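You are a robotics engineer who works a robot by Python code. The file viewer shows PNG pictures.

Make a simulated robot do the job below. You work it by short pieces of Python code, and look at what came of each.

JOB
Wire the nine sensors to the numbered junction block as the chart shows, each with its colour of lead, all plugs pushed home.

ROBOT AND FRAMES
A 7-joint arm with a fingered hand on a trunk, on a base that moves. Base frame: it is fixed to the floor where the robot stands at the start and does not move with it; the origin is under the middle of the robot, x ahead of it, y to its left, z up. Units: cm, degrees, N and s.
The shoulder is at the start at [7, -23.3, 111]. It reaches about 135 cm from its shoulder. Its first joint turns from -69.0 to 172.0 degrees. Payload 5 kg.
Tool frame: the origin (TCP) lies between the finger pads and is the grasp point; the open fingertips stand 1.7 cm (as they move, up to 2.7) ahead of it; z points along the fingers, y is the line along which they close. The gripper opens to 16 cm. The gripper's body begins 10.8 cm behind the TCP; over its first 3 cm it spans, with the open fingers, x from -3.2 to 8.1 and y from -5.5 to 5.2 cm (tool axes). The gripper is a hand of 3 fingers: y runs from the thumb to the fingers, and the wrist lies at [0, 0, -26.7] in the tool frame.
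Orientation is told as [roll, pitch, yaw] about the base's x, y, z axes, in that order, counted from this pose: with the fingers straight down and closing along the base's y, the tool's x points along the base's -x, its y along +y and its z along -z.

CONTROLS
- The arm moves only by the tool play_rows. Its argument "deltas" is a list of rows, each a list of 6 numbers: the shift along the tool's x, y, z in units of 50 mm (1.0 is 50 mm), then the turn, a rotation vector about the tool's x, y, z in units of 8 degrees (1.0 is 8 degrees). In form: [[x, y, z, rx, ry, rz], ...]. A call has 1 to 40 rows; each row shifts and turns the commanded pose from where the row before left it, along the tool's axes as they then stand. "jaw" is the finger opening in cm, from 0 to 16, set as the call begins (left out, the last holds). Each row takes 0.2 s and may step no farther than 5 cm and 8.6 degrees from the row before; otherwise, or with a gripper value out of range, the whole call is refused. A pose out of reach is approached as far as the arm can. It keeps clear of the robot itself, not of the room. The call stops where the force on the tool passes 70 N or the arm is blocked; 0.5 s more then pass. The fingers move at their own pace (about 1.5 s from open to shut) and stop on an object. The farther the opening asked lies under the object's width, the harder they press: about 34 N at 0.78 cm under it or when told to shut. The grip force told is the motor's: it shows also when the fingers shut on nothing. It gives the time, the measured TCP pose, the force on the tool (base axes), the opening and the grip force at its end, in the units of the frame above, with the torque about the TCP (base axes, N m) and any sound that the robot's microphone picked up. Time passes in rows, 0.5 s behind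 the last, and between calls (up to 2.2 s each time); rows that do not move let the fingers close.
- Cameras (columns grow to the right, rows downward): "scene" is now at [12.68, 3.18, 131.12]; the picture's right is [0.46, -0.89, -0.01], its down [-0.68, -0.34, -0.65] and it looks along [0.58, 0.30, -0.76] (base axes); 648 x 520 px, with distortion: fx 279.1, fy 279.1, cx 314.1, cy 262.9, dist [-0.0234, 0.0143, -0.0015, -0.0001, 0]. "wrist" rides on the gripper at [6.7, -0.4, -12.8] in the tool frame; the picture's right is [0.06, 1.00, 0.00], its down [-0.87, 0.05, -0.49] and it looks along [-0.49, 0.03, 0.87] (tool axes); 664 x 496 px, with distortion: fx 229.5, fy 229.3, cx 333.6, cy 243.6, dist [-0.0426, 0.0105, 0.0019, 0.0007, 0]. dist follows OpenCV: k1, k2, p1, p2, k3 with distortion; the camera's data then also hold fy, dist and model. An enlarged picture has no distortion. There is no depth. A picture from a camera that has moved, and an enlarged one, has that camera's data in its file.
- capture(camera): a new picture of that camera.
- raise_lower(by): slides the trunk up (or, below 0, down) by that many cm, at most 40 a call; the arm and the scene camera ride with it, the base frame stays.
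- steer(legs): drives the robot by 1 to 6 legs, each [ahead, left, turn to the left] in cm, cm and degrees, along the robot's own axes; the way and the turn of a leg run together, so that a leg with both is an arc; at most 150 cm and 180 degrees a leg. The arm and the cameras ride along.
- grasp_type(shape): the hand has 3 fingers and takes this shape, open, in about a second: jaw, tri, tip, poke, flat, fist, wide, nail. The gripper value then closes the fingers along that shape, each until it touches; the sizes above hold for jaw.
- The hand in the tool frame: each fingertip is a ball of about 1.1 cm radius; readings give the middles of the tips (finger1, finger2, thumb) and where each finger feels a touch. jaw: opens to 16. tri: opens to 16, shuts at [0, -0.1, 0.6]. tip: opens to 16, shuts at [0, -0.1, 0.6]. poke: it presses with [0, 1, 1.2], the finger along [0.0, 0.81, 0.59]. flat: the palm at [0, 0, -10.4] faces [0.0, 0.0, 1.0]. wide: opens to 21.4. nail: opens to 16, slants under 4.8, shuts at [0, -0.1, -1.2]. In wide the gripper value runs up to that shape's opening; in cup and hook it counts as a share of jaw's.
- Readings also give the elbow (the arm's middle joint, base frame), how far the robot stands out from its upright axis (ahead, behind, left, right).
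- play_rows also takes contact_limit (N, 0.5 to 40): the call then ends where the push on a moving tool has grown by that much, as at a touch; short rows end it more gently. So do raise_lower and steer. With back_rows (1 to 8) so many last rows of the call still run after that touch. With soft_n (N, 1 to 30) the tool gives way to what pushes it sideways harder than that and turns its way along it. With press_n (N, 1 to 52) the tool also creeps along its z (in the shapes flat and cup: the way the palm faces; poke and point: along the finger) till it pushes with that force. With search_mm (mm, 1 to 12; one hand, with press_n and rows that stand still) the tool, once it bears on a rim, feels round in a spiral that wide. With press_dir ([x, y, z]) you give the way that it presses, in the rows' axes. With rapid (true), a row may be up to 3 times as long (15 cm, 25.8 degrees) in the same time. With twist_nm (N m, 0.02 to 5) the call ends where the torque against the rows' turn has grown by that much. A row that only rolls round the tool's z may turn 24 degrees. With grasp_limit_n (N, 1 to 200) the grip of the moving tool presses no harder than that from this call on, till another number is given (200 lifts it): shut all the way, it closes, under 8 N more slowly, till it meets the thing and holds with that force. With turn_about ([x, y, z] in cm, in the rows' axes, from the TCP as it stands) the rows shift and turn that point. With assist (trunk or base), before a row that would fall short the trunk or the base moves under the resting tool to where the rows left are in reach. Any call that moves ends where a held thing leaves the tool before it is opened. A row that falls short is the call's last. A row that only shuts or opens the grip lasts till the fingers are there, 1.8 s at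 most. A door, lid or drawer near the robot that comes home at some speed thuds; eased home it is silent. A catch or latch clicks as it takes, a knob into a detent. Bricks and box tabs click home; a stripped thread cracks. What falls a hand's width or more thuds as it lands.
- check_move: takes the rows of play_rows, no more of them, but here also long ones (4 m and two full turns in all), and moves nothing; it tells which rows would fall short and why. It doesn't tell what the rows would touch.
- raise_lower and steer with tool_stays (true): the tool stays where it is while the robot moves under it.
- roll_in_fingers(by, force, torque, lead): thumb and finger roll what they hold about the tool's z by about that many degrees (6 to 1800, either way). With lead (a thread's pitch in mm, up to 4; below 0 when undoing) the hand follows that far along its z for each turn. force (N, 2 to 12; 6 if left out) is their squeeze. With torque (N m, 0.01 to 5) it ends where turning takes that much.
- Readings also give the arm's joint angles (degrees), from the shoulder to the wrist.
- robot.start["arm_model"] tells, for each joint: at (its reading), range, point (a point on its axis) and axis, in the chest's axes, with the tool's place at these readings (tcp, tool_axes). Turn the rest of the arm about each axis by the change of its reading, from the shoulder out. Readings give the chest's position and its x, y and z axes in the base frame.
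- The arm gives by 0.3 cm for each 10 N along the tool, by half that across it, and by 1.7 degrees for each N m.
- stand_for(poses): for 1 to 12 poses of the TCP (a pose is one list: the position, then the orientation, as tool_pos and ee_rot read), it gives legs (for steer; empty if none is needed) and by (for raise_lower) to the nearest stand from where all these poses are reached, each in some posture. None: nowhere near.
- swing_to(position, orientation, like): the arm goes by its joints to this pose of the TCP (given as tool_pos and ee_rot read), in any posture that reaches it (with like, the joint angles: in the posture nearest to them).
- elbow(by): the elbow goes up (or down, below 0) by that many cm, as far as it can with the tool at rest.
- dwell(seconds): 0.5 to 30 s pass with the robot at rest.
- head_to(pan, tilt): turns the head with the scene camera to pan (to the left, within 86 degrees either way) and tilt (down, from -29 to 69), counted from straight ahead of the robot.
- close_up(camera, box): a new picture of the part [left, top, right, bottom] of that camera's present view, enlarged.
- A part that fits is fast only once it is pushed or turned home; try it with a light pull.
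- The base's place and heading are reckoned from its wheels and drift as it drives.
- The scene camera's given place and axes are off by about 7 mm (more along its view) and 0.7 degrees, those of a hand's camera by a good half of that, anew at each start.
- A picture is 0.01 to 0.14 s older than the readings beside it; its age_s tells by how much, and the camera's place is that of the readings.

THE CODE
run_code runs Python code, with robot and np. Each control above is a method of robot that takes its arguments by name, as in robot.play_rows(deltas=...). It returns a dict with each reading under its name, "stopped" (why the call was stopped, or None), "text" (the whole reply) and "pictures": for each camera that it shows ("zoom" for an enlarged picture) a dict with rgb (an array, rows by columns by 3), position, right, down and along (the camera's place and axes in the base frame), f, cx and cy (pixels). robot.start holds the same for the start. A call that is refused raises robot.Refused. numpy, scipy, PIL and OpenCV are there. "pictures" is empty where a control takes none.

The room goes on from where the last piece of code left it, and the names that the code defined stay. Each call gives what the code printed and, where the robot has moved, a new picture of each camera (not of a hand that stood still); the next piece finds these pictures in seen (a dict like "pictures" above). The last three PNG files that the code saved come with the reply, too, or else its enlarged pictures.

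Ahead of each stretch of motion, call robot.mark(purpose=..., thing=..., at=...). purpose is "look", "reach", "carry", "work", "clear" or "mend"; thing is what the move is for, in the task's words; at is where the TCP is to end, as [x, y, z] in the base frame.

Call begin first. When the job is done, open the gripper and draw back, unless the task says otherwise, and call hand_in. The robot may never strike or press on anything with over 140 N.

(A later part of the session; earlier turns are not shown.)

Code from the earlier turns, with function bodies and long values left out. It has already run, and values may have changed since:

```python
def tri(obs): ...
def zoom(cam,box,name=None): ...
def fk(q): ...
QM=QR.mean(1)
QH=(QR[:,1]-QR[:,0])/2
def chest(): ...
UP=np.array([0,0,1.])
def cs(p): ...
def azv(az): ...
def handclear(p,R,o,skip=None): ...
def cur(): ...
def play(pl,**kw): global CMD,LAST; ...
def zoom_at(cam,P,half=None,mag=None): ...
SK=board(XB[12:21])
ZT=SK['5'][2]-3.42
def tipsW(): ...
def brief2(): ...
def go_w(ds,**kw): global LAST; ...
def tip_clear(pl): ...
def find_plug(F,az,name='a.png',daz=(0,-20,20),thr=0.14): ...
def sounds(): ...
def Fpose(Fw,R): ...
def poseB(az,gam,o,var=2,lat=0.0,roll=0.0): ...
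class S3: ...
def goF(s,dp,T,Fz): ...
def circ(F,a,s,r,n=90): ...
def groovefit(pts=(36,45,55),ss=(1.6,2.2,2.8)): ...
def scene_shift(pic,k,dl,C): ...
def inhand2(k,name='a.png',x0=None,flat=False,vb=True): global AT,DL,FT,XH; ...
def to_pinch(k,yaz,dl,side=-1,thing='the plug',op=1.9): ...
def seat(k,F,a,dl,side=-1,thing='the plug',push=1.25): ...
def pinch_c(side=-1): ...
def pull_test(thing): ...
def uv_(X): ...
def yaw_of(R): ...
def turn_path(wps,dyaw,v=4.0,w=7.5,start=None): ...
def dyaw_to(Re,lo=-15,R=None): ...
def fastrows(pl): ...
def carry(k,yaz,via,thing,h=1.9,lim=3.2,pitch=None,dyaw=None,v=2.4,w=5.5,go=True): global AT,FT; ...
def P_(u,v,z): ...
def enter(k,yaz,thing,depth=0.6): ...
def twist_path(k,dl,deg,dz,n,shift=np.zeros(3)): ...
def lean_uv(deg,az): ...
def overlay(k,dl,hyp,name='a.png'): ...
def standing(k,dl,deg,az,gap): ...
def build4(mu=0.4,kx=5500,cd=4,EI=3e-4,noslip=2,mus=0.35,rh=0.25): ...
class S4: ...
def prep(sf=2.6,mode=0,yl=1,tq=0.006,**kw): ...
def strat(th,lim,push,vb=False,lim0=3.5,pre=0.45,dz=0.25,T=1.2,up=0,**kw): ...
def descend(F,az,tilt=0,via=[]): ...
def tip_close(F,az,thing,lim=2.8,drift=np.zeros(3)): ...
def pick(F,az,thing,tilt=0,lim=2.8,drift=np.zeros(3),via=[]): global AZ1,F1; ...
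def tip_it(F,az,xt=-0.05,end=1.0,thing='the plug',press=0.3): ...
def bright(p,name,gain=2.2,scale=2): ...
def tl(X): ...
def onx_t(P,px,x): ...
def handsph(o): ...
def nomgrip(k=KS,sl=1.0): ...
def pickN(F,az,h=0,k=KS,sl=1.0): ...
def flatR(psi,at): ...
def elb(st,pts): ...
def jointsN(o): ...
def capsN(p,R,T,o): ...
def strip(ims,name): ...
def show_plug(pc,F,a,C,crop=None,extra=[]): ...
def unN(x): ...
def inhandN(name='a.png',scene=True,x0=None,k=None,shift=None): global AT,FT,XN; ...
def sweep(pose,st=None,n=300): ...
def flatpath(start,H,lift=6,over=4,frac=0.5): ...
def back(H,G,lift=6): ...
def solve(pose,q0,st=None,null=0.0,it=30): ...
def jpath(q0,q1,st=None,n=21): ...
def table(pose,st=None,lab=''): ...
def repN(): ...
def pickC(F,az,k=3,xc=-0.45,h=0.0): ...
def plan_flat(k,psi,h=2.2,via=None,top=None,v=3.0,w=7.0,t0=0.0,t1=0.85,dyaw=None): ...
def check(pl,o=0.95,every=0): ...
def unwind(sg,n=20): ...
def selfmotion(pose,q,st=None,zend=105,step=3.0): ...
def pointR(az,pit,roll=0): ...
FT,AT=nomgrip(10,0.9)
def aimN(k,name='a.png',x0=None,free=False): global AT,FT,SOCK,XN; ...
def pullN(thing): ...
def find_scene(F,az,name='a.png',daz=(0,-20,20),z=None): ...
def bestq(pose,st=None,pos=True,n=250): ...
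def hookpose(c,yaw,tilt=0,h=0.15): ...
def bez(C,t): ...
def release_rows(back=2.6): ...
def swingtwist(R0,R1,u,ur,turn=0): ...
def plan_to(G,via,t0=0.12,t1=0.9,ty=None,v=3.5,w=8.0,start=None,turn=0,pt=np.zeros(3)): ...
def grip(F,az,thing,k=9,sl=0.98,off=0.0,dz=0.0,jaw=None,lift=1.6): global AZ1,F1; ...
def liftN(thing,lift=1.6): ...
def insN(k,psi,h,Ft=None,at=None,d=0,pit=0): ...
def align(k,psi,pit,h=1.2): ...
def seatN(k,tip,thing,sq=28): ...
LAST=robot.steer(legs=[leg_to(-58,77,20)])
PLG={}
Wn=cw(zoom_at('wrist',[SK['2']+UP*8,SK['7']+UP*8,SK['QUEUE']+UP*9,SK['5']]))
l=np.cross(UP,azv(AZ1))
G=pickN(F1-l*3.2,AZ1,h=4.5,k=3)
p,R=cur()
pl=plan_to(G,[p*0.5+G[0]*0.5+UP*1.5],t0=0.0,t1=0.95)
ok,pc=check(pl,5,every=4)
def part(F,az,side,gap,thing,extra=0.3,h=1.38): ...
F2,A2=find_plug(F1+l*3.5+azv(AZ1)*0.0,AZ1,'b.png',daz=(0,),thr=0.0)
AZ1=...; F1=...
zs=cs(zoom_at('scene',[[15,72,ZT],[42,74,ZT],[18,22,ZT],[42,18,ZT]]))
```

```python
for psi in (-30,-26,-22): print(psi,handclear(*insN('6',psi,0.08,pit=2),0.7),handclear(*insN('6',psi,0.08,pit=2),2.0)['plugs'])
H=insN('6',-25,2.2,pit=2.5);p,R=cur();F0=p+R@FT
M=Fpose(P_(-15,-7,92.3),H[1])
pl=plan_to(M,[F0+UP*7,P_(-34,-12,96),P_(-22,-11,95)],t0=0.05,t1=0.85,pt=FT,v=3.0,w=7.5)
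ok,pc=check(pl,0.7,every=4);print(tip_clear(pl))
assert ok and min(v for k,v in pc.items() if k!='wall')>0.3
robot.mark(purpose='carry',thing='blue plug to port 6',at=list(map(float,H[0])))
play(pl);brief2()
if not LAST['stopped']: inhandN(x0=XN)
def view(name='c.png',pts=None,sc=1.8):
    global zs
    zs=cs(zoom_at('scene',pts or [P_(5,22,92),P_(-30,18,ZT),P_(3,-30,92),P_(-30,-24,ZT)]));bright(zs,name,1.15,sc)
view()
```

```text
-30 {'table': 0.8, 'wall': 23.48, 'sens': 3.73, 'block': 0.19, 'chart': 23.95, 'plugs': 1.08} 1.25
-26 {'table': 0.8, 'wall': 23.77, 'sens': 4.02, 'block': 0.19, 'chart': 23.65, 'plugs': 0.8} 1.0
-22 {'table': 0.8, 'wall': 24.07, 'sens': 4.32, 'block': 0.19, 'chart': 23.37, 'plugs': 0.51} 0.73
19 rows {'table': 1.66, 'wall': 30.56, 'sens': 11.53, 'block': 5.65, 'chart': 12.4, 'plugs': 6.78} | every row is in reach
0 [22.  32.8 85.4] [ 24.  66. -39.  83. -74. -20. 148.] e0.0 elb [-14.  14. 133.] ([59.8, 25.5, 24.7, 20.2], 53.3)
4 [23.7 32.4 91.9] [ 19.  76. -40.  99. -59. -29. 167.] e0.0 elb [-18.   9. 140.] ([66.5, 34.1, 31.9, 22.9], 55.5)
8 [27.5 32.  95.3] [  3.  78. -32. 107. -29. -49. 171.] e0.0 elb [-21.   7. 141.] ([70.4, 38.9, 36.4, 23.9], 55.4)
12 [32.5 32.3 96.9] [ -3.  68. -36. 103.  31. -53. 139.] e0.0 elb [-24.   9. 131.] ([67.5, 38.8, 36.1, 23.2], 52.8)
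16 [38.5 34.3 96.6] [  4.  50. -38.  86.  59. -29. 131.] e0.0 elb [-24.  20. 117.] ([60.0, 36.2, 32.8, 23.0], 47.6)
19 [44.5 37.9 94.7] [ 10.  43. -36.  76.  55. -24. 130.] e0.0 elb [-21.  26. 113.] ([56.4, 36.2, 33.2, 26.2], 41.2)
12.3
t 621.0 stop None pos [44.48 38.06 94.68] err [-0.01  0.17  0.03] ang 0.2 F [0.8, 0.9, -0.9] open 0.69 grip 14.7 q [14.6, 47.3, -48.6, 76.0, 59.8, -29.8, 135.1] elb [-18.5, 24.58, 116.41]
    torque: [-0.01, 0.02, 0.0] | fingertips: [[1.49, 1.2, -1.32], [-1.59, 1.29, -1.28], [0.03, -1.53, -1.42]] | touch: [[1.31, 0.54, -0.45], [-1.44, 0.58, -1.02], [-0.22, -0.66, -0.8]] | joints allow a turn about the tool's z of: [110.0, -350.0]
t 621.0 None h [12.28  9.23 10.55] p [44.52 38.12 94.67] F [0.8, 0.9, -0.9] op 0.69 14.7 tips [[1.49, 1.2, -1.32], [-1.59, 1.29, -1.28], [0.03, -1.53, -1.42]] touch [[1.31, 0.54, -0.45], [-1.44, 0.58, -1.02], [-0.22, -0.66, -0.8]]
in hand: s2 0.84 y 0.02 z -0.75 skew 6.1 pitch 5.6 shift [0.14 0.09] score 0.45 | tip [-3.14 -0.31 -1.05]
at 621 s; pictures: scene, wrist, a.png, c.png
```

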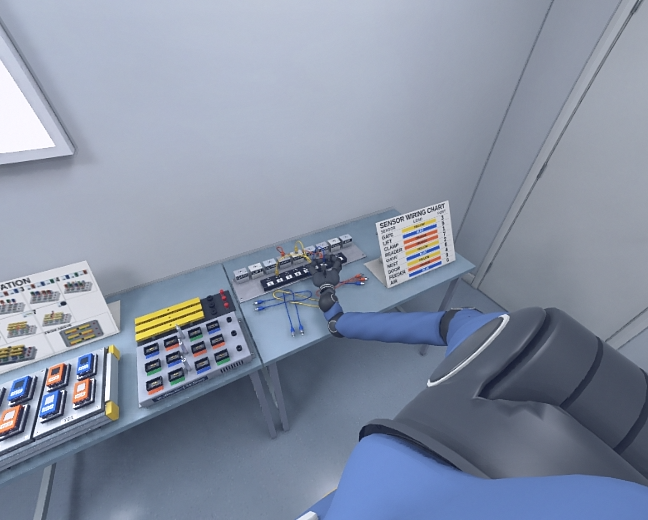

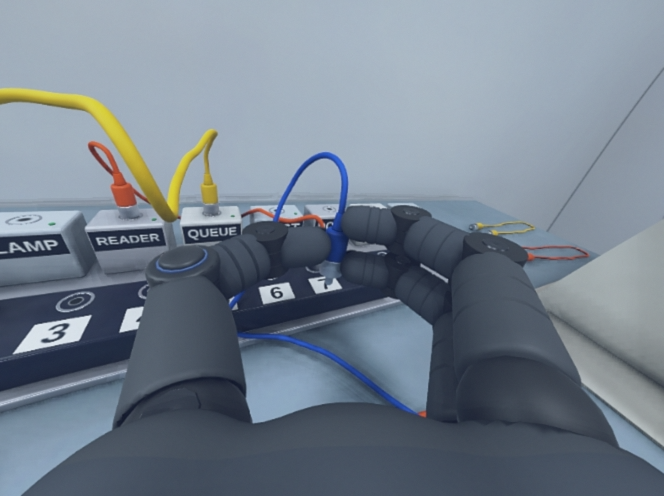

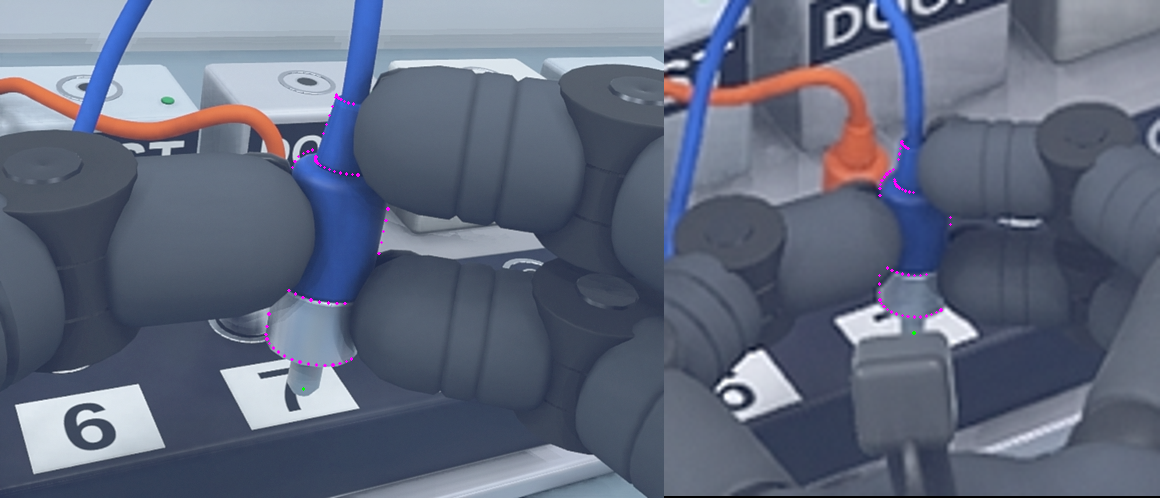

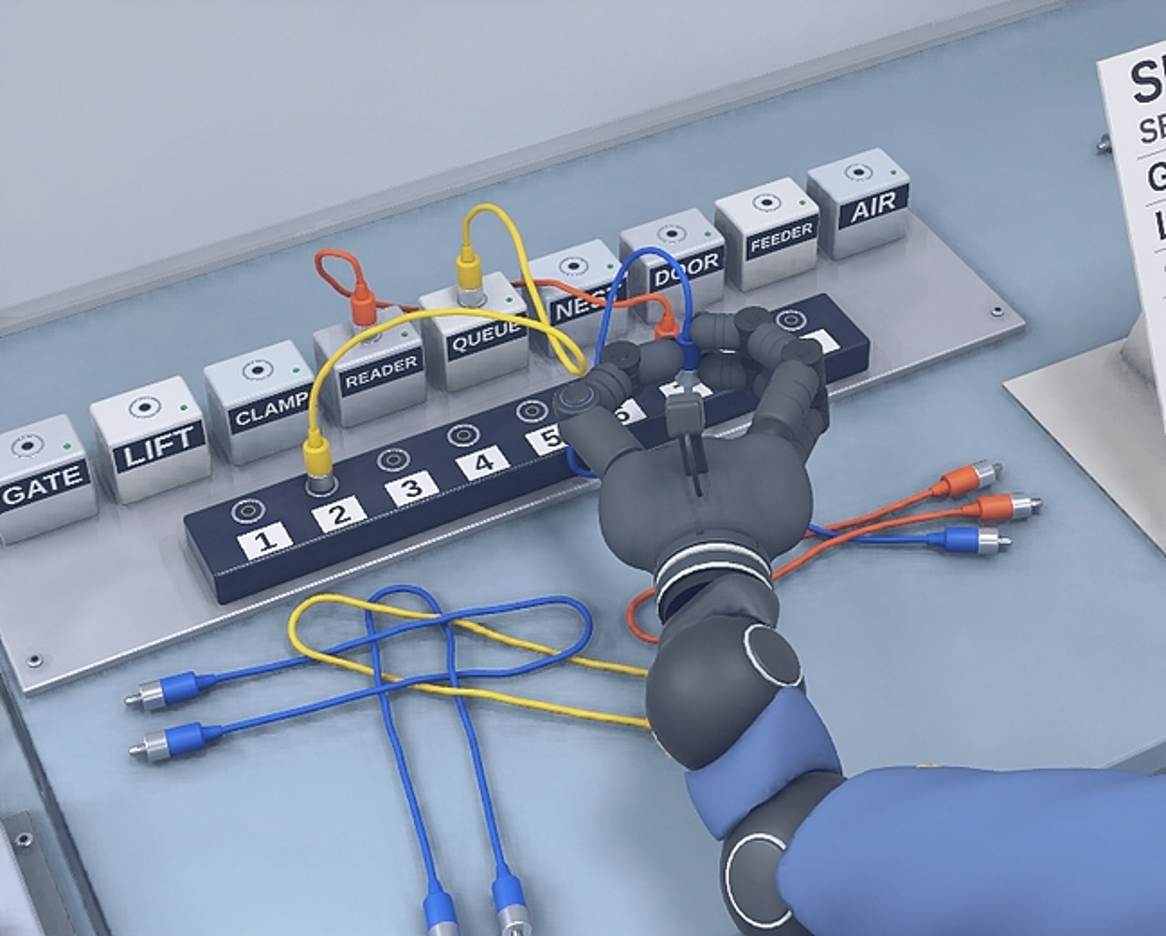

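```python
H=insN('6',-25,2.2,pit=6.5);print(H[1][:,2],handclear(*insN('6',-25,0.08,pit=6.5),0.7));p,R=cur();F0=p+R@FT
pl=plan_to(H,[P_(-10.5,-6,92.6),SK['6']+UP*4.2],t0=0,t1=0.8,pt=FT,v=1.6,w=4);ok,pc=check(pl,0.7);assert ok and min(v for k,v in pc.items() if k!='wall')>0.3
play(pl);brief2()
if not LAST['stopped']: tip=aimN('6')
view()
```

```text
[ 0.95 -0.3  -0.02] {'table': 1.12, 'wall': 23.64, 'sens': 3.89, 'block': 0.05, 'chart': 23.62, 'plugs': 0.5}
7 rows {'table': 3.24, 'wall': 23.64, 'sens': 4.07, 'block': 2.17, 'chart': 18.03, 'plugs': 0.61} | every row is in reach
t 623.3 stop None pos [51.07 40.64 92.5 ] err [-0.   -0.49  0.71] ang 0.6 F [0.3, 0.9, 0.0] open 0.6 grip 14.7 q [21.5, 40.6, -48.2, 62.9, 53.3, -25.0, 138.3] elb [-14.37, 31.16, 113.94]
    torque: [-0.02, -0.01, 0.02] | fingertips: [[1.49, 1.13, -1.2], [-1.49, 1.34, -1.24], [0.03, -1.53, -1.42]] | touch: [[1.27, 0.43, -0.41], [-1.56, 0.5, -0.96], [-0.3, -0.72, -0.68]] | joints allow a turn about the tool's z of: [180.0, -360.0] | the forearm leant on something, up to 59 N | hardest press of base, trunk or arm so far: 58 N
t 623.3 None h [10.08  7.13  8.37] p [51.08 40.68 92.49] F [0.3, 0.9, 0.0] op 0.6 14.7 tips [[1.49, 1.13, -1.2], [-1.49, 1.34, -1.24], [0.03, -1.53, -1.42]] touch [[1.27, 0.43, -0.41], [-1.56, 0.5, -0.96], [-0.3, -0.72, -0.68]]
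rings [-0.07  0.12] 20211 [-0.35 -0.53] 373
s2 0.61 y 0.04 z -0.70 skew 6.2 pitch 5.6 lam 0.00 score 0.23 | tip-socket u,v,z [ 0.1  -0.58  2.15] lean u,v [ 5.3 -3.2]
at 626 s; hardest press of base, trunk or arm so far: 58 N; pictures: scene, wrist, a.png, c.png
```

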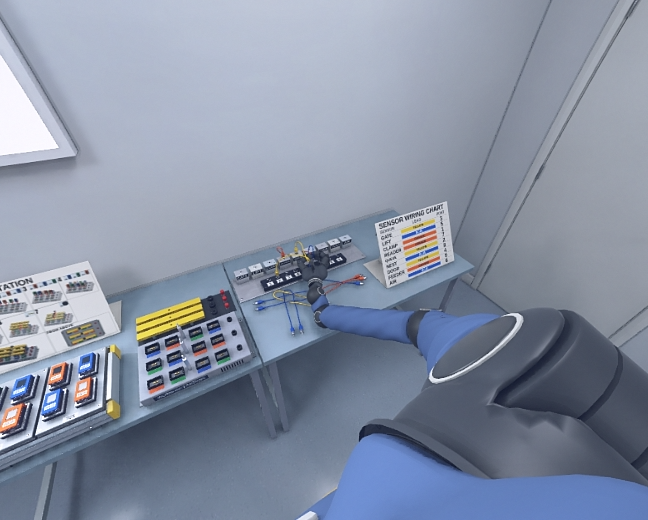

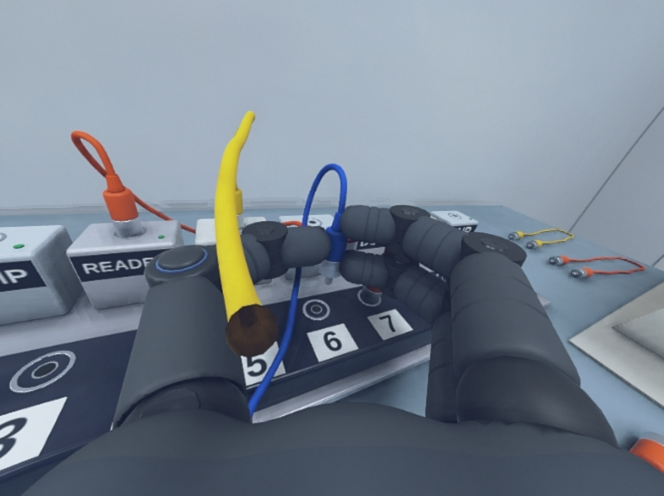

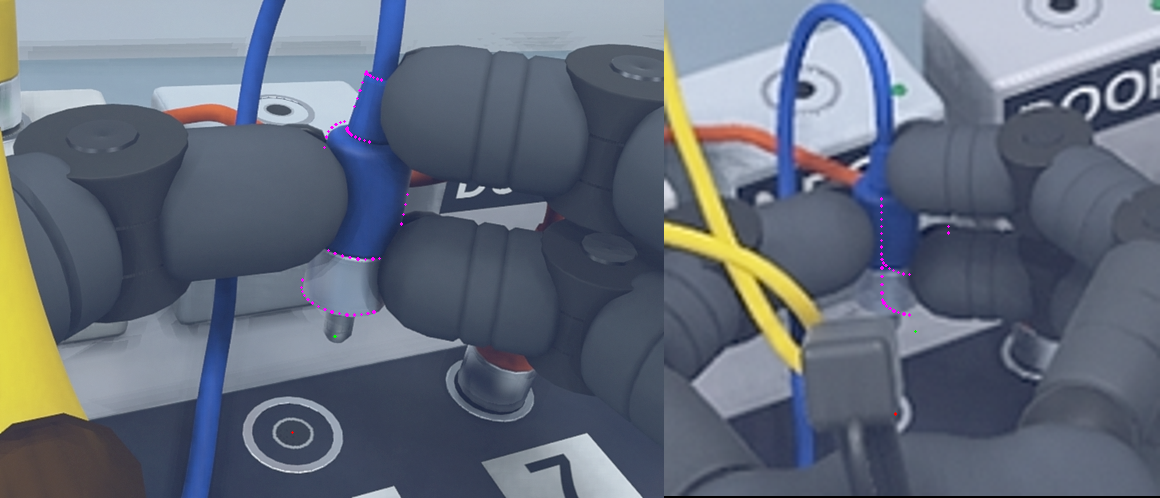

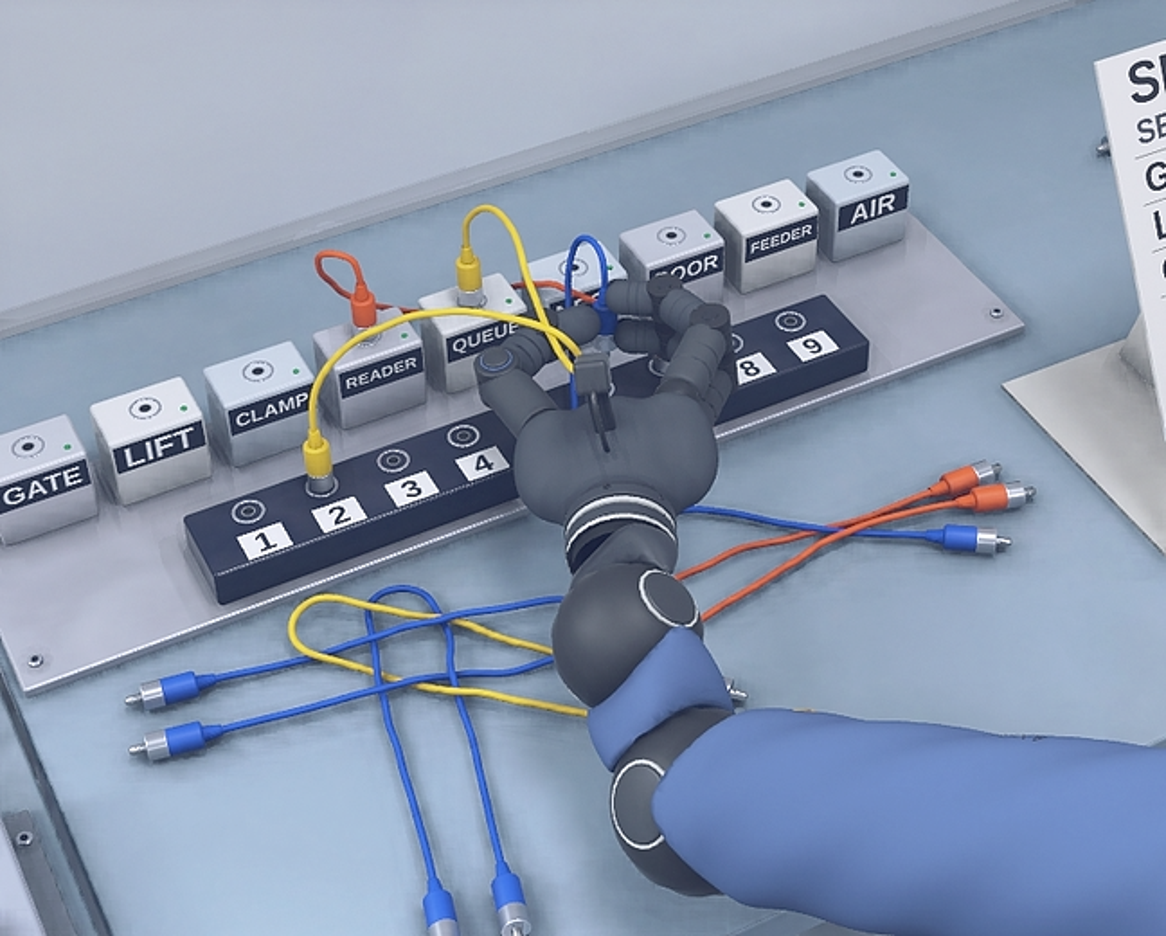

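```python
def armpts(q=None):
    cp,ca=chest();return fk(LAST['joint angles'] if q is None else q)[2]@ca.T+cp
A=armpts();print('joint5',A[4],uv_(A[4]),'joint6',A[5],LAST['elbow'],A[3])
robot.mark(purpose='mend',thing='lift the forearm off the table',at=list(map(float,cur()[0]+UP*1.3)))
go_w([UP*1.2,UP*0.8]);brief2();print([l for l in LAST['text'].split('\n') if 'lean' in l or 'press' in l]);A=armpts();print('joint5',A[4],'joint6',A[5])
Hs=insN('6',-25,0.08,pit=6.5);sw,m,cl,q,pts=sweep(Hs,n=500)
for b in range(90,230,10):
    s_=np.where((sw>=b)&(sw<b+10)&(q[:,1]<90)&(q[:,6]>0))[0]
    if len(s_): i=s_[m[s_].argmax()];print(b,int(m[i]),q[i].round(0),'elbow',pts[i,3].round(0),'j5',pts[i,4].round(1),'j6 z %.1f'%pts[i,5,2])
```

```text
joint5 [16.4  48.51 91.02] [-40.8   6.7] joint6 [25.52 48.98 93.32] [-14.37, 31.16, 113.94] [-14.77  31.32 114.39]
t 627.3 None h [11.4   8.46  9.67] p [51.12 41.05 93.78] F [-0.1, -0.2, 0.1] op 0.6 14.9 tips [[1.49, 1.13, -1.2], [-1.49, 1.34, -1.24], [0.03, -1.53, -1.42]] touch [[1.37, 0.34, -0.32], [-1.45, 0.52, -0.95], [-0.25, -0.65, -0.82]]
['the forearm leant on something, up to 72 N', 'hardest press of base, trunk or arm so far: 71 N']
joint5 [16.38 48.63 91.96] joint6 [25.42 49.37 94.49]
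90 29 [ 23.  40. -53.  59.  54. -25. 142.] elbow [-13.  33. 114.] j5 [16.4 48.6 87.9] j6 z 89.9
100 31 [ 20.  37. -44.  59.  52. -21. 137.] elbow [-15.  34. 112.] j5 [16.4 49.4 88.1] j6 z 89.9
110 36 [ 16.  33. -31.  60.  48. -14. 129.] elbow [-18.  36. 109.] j5 [16.4 50.6 88.5] j6 z 89.9
120 40 [ 14.  29. -21.  61.  44.  -9. 123.] elbow [-20.  38. 107.] j5 [16.5 51.2 88.9] j6 z 89.9
130 44 [ 13.  25. -13.  62.  39.  -5. 117.] elbow [-21.  41. 105.] j5 [16.5 51.7 89.4] j6 z 89.9
140 46 [ 13.  23.  -9.  63.  37.  -3. 113.] elbow [-22.  42. 105.] j5 [16.6 51.9 89.7] j6 z 89.9
150 42 [ 12.  20.  -2.  63.  32.   0. 108.] elbow [-23.  45. 103.] j5 [16.6 52.2 90.1] j6 z 89.9
160 38 [ 12.  15.   7.  64.  26.   3. 101.] elbow [-24.  48. 102.] j5 [16.7 52.3 90.6] j6 z 89.9
170 33 [13. 11. 15. 65. 20.  6. 93.] elbow [-24.  52. 102.] j5 [16.8 52.3 91. ] j6 z 89.9
180 29 [15.  6. 25. 65. 12.  8. 85.] elbow [-24.  56. 101.] j5 [16.8 52.1 91.3] j6 z 89.9
190 24 [17.  2. 35. 66.  4.  9. 76.] elbow [-24.  60. 102.] j5 [16.7 51.9 91.5] j6 z 89.9
200 20 [21. -2. 45. 66. -5.  9. 67.] elbow [-22.  65. 103.] j5 [16.6 51.7 91.4] j6 z 89.9
210 18 [ 23.  -4.  51.  66. -10.   8.  61.] elbow [-21.  67. 104.] j5 [16.6 51.6 91.3] j6 z 89.9
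220 16 [ 27.  -7.  60.  65. -17.   7.  54.] elbow [-19.  70. 105.] j5 [16.6 51.6 91. ] j6 z 89.9
at 627 s; hardest press of base, trunk or arm so far: 71 N; pictures: scene, wrist
```

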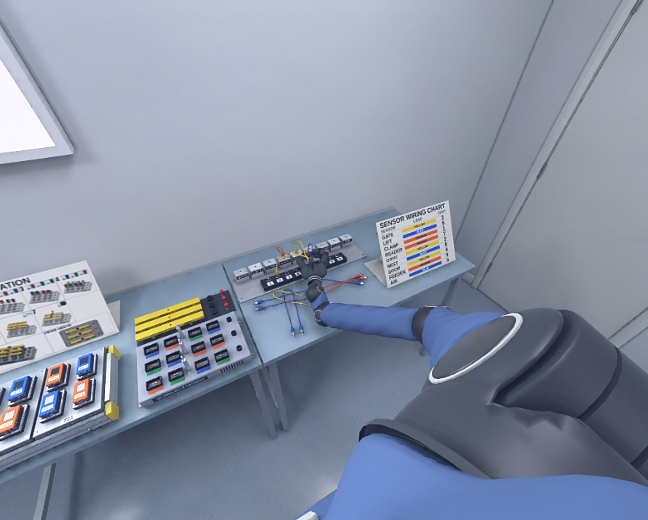

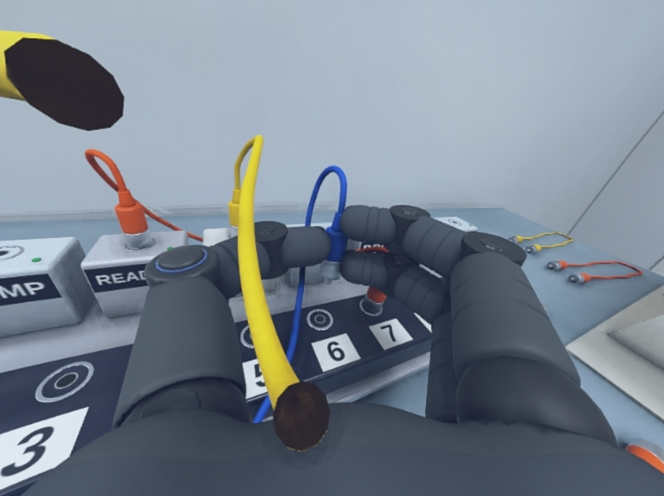

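```python
import inspect, time
from PIL import Image
r=robot.capture(camera='scene');Image.fromarray(r['pictures']['scene']['rgb']).resize((1296,1040),Image.LANCZOS).save('a.png')
print(r['text'])
r=robot.capture(camera='wrist');Image.fromarray(r['pictures']['wrist']['rgb']).resize((1328,992),Image.LANCZOS).save('b.png')
view()
print(LAST['text'])
print(armpts().round(1))
```

```text
taken
time: 627.3
tool_pos: [51.07, 41.01, 93.78]
ee_rot: [83.7, 83.9, -113.8]
ft_force: [-0.1, -0.2, 0.1]
torque: [-0.02, 0.02, 0.02]
opening: 0.6
grip_force: 14.9
shape: nail
fingertips: [[1.49, 1.13, -1.2], [-1.49, 1.34, -1.24], [0.03, -1.53, -1.42]]
touch: [[1.37, 0.34, -0.32], [-1.45, 0.52, -0.95], [-0.25, -0.65, -0.82]]
joint angles: [21.3, 42.3, -48.9, 66.5, 54.2, -27.2, 136.8]
elbow: [-14.56, 30.21, 114.78]
joints allow a turn about the tool's z of: [180.0, -360.0]
the forearm leant on something, up to 72 N
trunk travel left (down, up): [-93.5, 0.5]
robot x, y, heading: [-58.6, 76.7, 20.0]
stands out: [93.1, 28.0, 28.0, 74.6]
chest position: [-57.52, 76.49, 154.35]
chest axes: [[0.9405, 0.3398, -0.0033], [-0.3398, 0.9405, 0.0052], [0.0049, -0.0038, 1.0]]
head pan, tilt: [-40.6, 41.1]
hardest press of base, trunk or arm so far: 71 N
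[[-46.4  65.6 154.4]
 [-43.4  57.3 154.4]
 [-35.3  48.2 142.8]
 [-14.3  29.9 114.8]
 [ 16.4  48.6  92. ]
 [ 25.4  49.4  94.5]
 [ 30.7  47.7  94.4]]
at 627 s; hardest press of base, trunk or arm so far: 71 N; pictures: a.png, b.png, c.png
```

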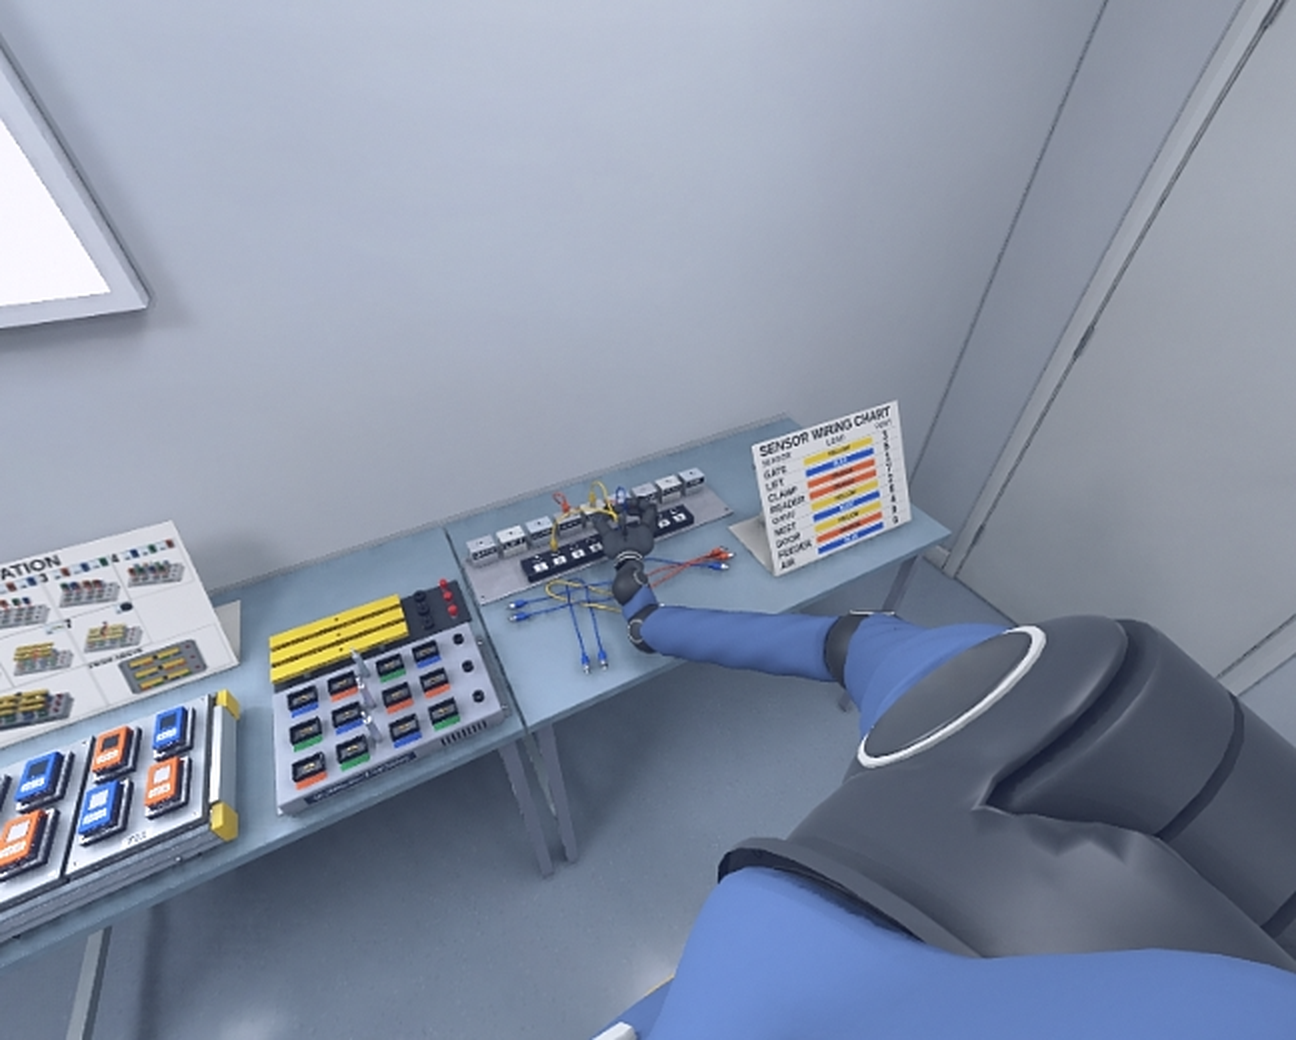

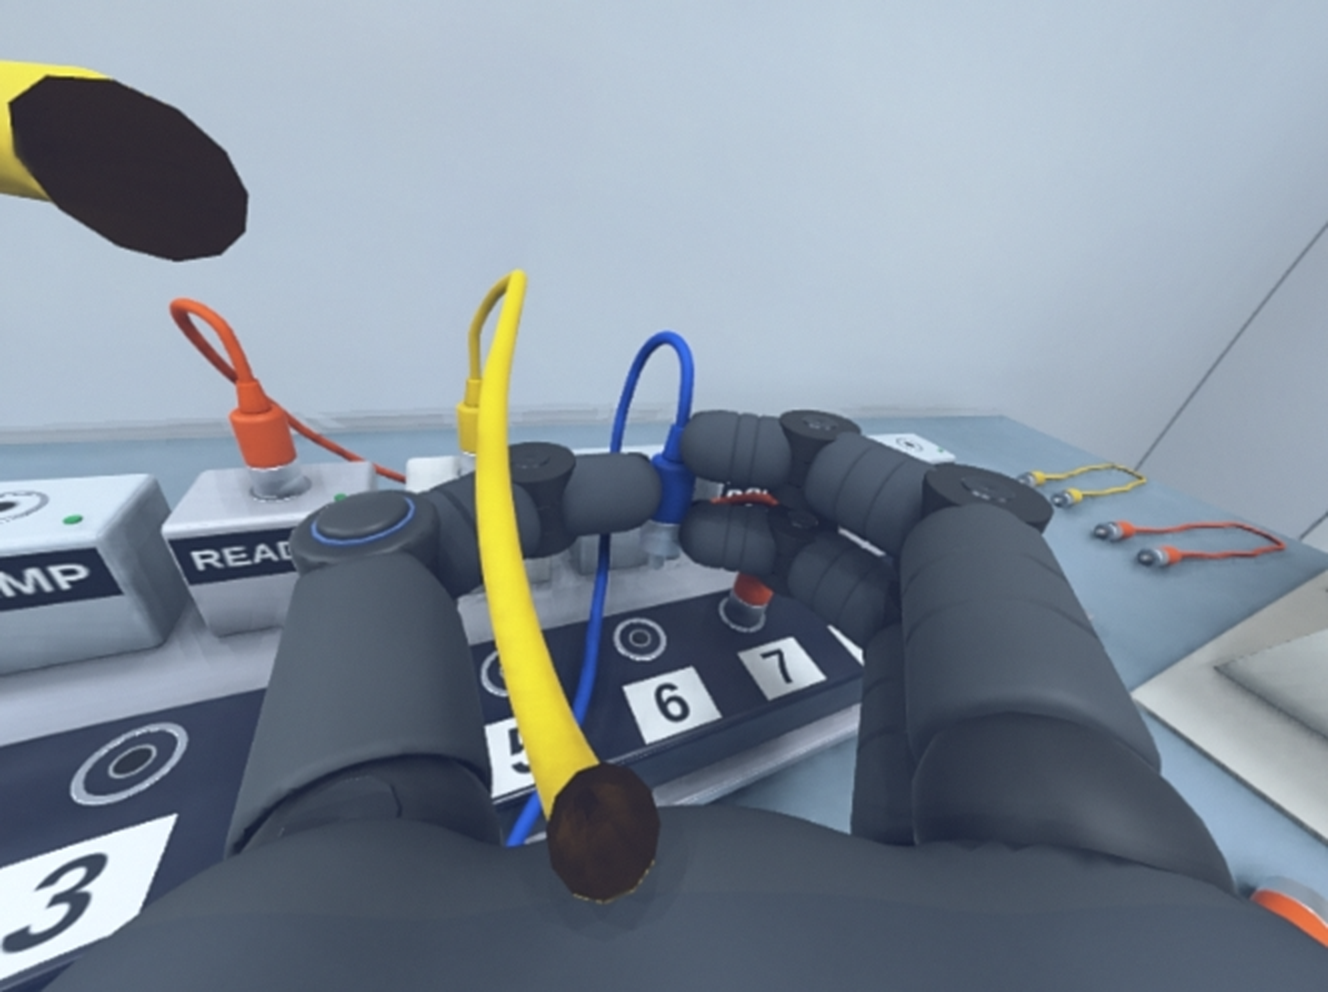

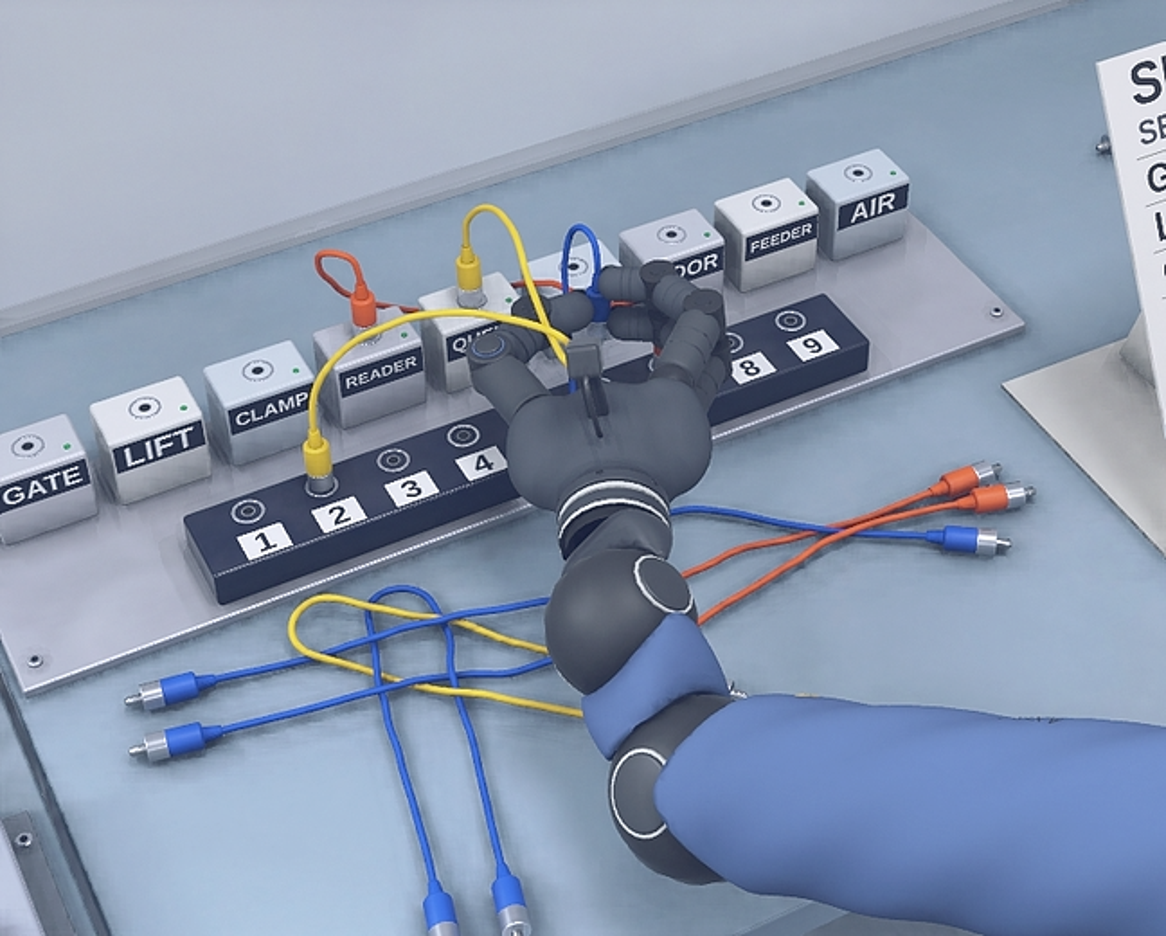

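```python
am=robot.start['arm_model']
print(am)
print(QM,QH)
inhandN(scene=False,x0=[0.84,0,-0.76,6,5.6])
H6=insN('6',-25,0.08,pit=6.5)
sw,m,cl,q,pts=sweep(H6,n=600)
ok=q[:,6]>0
i=np.argsort(sw[ok])
for j in i[::max(1,len(i)//25)]:
    qq=q[ok][j];pp=pts[ok][j]
    print(int(sw[ok][j]),qq.round(0),'m%d'%m[ok][j],'elb',pp[3].round(0),'j5',pp[4].round(1),'u%.1f'%uv_(pp[4])[0],'cost %.2f'%(((qq-QM)/QH)**2).sum())
```

```text
{'at': [-2.85, 142.14, 13.96, 111.03, -72.7, 50.29, 37.45], 'range': [[-66.0, 170.0], [-23.0, 147.0], [-147.0, 147.0], [2.0, 144.0], [-84.0, 84.0], [-115.0, 115.0], [-172.0, 172.0]], 'point': [[6.74, -14.01, 0.14], [6.74, -22.8, 0.18], [7.37, -33.08, 13.51], [12.52, -56.34, 45.01], [52.06, -41.39, 39.87], [56.49, -47.19, 33.92], [56.51, -47.24, 28.42]], 'axis': [[0.0, -1.0, 0.0047], [-0.9989, 0.0002, 0.0474], [0.0374, -0.6101, 0.7915], [-0.2126, 0.769, 0.6028], [0.3854, -0.5009, 0.7749], [0.7941, 0.6078, -0.002], [0.0039, -0.0083, -1.0]], 'slides': [False, False, False, False, False, False, False], 'tcp': [56.59, -47.41, 7.25], 'tool_axes': [[-1.0, 0.0003, -0.0039], [0.0004, 1.0, -0.0083], [0.0039, -0.0083, -1.0]]}
[52. 62.  0. 73.  0.  0.  0.] [118.  85. 147.  71.  84. 115. 172.]
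in hand: s2 0.76 y 0.02 z -0.75 skew 4.0 pitch 4.9 shift [0. 0.] score 0.25 | tip [-3.12 -0.2  -1.02]
54 [  46.   46. -105.   59.   57.  -53.  172.] m0 elb [ -3.  31. 125.] j5 [18.  44.  90.1] u-39.9 cost 2.25
55 [  46.   46. -104.   59.   57.  -52.  172.] m0 elb [ -3.  31. 125.] j5 [17.9 44.  90.1] u-39.9 cost 2.25
57 [  44.   46. -101.   59.   57.  -51.  170.] m2 elb [ -4.  31. 124.] j5 [17.8 44.3 89.8] u-40.0 cost 2.19
75 [ 34.  45. -79.  59.  57. -40. 158.] m14 elb [ -8.  31. 120.] j5 [17.  46.1 88.7] u-40.6 cost 1.82
99 [ 22.  40. -51.  60.  53. -25. 143.] m29 elb [-14.  32. 113.] j5 [16.5 48.7 88.4] u-40.7 cost 1.42
118 [ 16.  33. -31.  61.  47. -15. 131.] m36 elb [-18.  36. 109.] j5 [16.5 50.5 89. ] u-40.5 cost 1.19
130 [ 14.  29. -20.  62.  42.  -9. 124.] m41 elb [-20.  38. 107.] j5 [16.5 51.3 89.5] u-40.4 cost 1.08
138 [ 13.  25. -13.  63.  39.  -6. 118.] m45 elb [-22.  41. 105.] j5 [16.6 51.7 89.9] u-40.3 cost 1.01
147 [ 12.  21.  -4.  64.  34.  -2. 112.] m44 elb [-23.  44. 104.] j5 [16.7 52.  90.4] u-40.1 cost 0.95
159 [ 12.  16.   6.  65.  27.   2. 104.] m38 elb [-24.  48. 102.] j5 [16.8 52.3 90.9] u-40.0 cost 0.89
165 [13. 13. 11. 65. 23.  3. 99.] m36 elb [-24.  50. 102.] j5 [16.8 52.3 91.2] u-40.0 cost 0.87
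178 [14.  7. 22. 66. 14.  6. 89.] m30 elb [-25.  55. 101.] j5 [16.8 52.2 91.7] u-40.0 cost 0.85
182 [15.  5. 26. 66. 11.  7. 86.] m28 elb [-24.  57. 101.] j5 [16.8 52.1 91.8] u-40.0 cost 0.85
188 [16.  3. 31. 66.  7.  7. 81.] m26 elb [-24.  59. 102.] j5 [16.8 52.  91.8] u-40.0 cost 0.86
195 [18.  0. 38. 66.  2.  8. 75.] m23 elb [-23.  62. 102.] j5 [16.8 51.9 91.9] u-40.1 cost 0.88
206 [22. -3. 47. 66. -6.  7. 67.] m19 elb [-22.  66. 103.] j5 [16.7 51.8 91.8] u-40.1 cost 0.93
212 [ 24.  -5.  53.  66. -11.   7.  62.] m17 elb [-21.  68. 104.] j5 [16.7 51.7 91.7] u-40.2 cost 0.97
216 [ 25.  -6.  56.  66. -13.   6.  59.] m16 elb [-20.  69. 104.] j5 [16.7 51.7 91.6] u-40.2 cost 1.00
223 [ 28.  -8.  64.  66. -19.   5.  53.] m15 elb [-18.  71. 106.] j5 [16.7 51.7 91.3] u-40.2 cost 1.06
228 [ 30.  -9.  68.  65. -22.   4.  50.] m14 elb [-17.  72. 107.] j5 [16.7 51.8 91.2] u-40.2 cost 1.10
234 [ 33.  -9.  73.  65. -25.   2.  46.] m13 elb [-16.  73. 108.] j5 [16.7 51.9 91. ] u-40.2 cost 1.16
244 [ 37. -10.  83.  64. -31.  -1.  38.] m12 elb [-13.  75. 110.] j5 [16.8 52.3 90.6] u-40.0 cost 1.26
249 [ 40. -11.  88.  64. -34.  -3.  35.] m12 elb [-12.  76. 111.] j5 [16.8 52.5 90.4] u-39.9 cost 1.32
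264 [ 47. -10. 102.  62. -42.  -9.  24.] m13 elb [ -8.  77. 115.] j5 [17.2 53.4 90. ] u-39.4 cost 1.50
273 [ 50.  -9. 111.  61. -46. -13.  19.] m14 elb [ -5.  77. 118.] j5 [17.6 54.  89.8] u-39.0 cost 1.61
288 [ 56.  -6. 124.  60. -51. -21.  10.] m16 elb [ -2.  76. 121.] j5 [18.3 55.1 89.9] u-38.2 cost 1.79
298 [ 60.  -4. 133.  60. -54. -26.   3.] m14 elb [  1.  74. 124.] j5 [18.9 55.8 90.1] u-37.4 cost 1.92
at 627 s; hardest press of base, trunk or arm so far: 71 N; pictures: a.png
```

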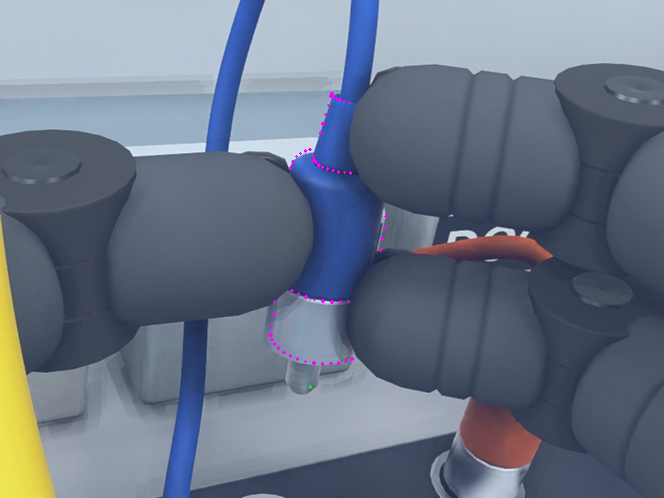

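```python
robot.mark(purpose='mend',thing='lift the wrist clear of the table for the blue plug at port 6',at=list(map(float,cur()[0])))
LAST=robot.elbow(by=-12);print(sounds(),LAST['joint angles'],LAST['elbow'],LAST['ft_force'],LAST['tool_pos'],LAST['touch'])
print(armpts().round(1)[3:])
tip=aimN('6',x0=[0.8,0,-0.76,6,5.0])
view()
```

```text
['hardest press of base, trunk or arm so far: 71 N'] [10.8, 18.2, 3.2, 70.3, 28.9, -2.7, 102.4] [-24.9, 45.32, 102.86] [0.6, 0.5, -0.2] [51.25, 41.06, 93.72] [[1.14, 0.37, -0.34], [-1.47, 0.53, -1.01], [-0.3, -0.71, -0.72]]
[[-24.6  45.3 102.9]
 [ 16.5  52.1  94.1]
 [ 25.5  49.4  94.4]
 [ 30.8  47.7  94.4]]
rings [0.06 0.03] 18478 [ 0.54 -0.54] 898
s2 0.74 y -0.00 z -0.73 skew 3.6 pitch 4.6 lam 0.05 score 0.31 | tip-socket u,v,z [ 0.18 -0.33  3.23] lean u,v [ 5.8 -0. ]
at 629 s; hardest press of base, trunk or arm so far: 71 N; pictures: scene, wrist, a.png, c.png
```

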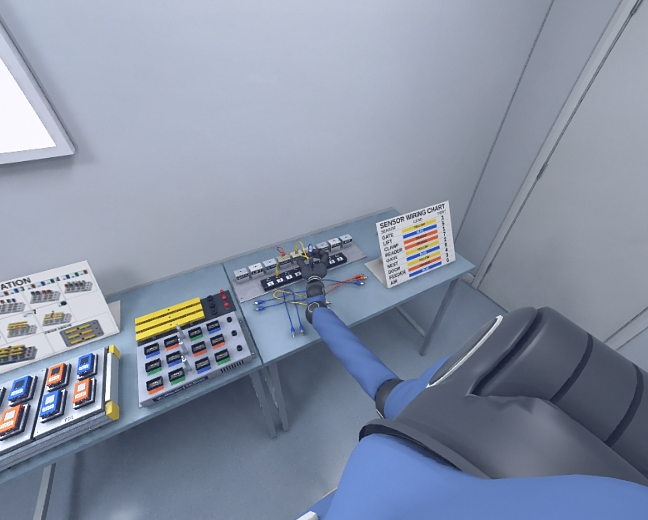

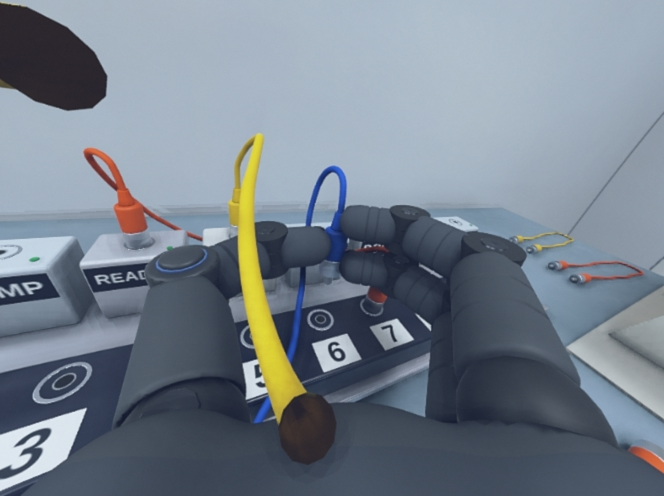

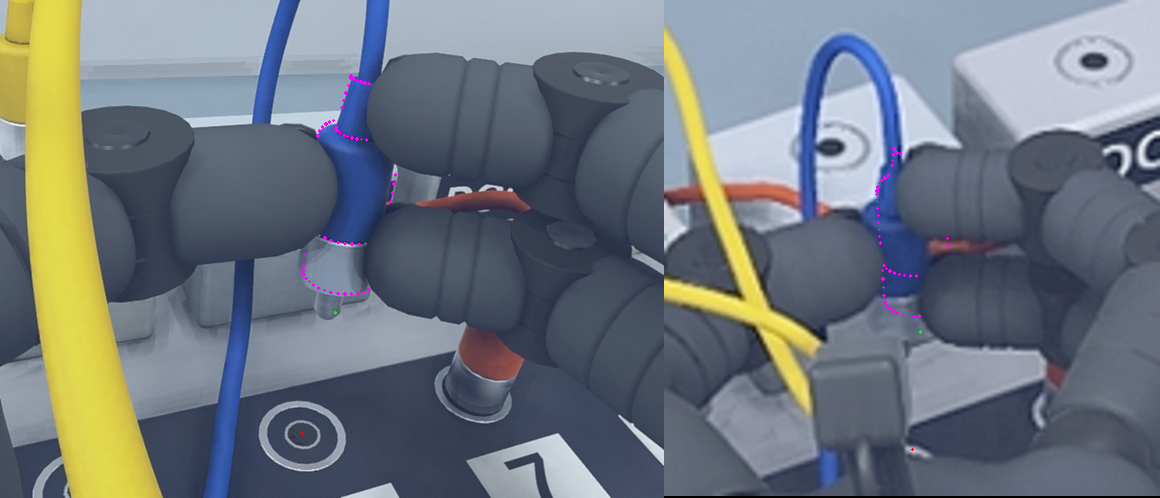

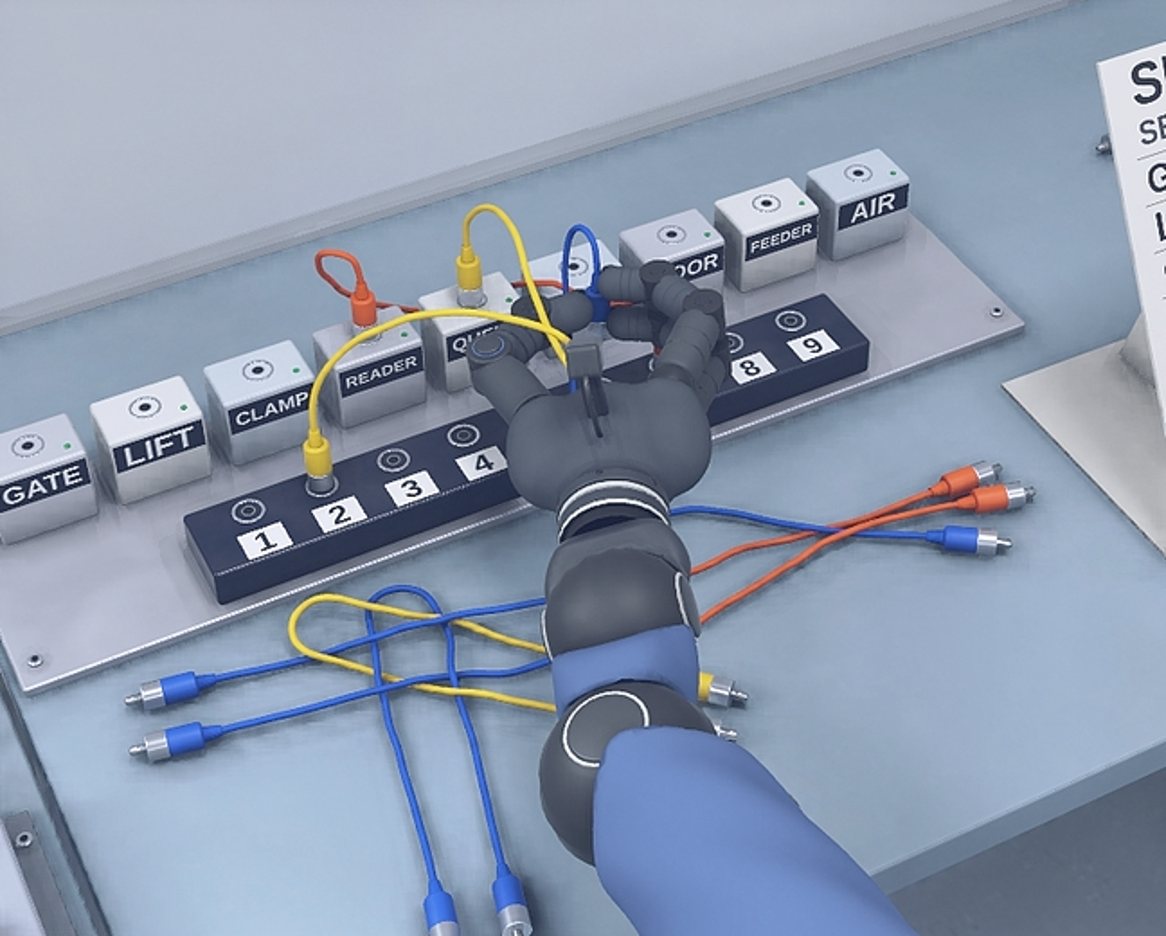

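```python
s=inspect.getsource(aimN).replace("free=False):","free=False,scene=True):").replace("use=rs[2]>600","use=scene and rs[2]>2500 and np.linalg.norm(cs_-cw_)<0.5")
import linecache
def redefine(s,tag):
    fn='<re_%s_%d>'%(tag,int(time.time()*1000));linecache.cache[fn]=(len(s),None,s.splitlines(True),fn);exec(compile(s,fn,'exec'),globals())
redefine(s,'aimN')
tip=aimN('6',x0=[0.85,0,-0.76,6,5.0])
zz=zoom('wrist',[300,205,375,295]);bright(zz,'b.png',1.3,2.0)
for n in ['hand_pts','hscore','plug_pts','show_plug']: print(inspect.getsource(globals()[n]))
```

```text
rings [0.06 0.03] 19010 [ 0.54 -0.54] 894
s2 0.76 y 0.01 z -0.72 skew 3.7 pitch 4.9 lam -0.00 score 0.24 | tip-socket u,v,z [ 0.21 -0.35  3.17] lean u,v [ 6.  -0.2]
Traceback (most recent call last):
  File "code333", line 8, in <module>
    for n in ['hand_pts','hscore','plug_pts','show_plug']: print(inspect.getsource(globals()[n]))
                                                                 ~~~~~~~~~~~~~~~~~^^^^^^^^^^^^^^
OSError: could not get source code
at 629 s; hardest press of base, trunk or arm so far: 71 N; pictures: a.png, b.png
```

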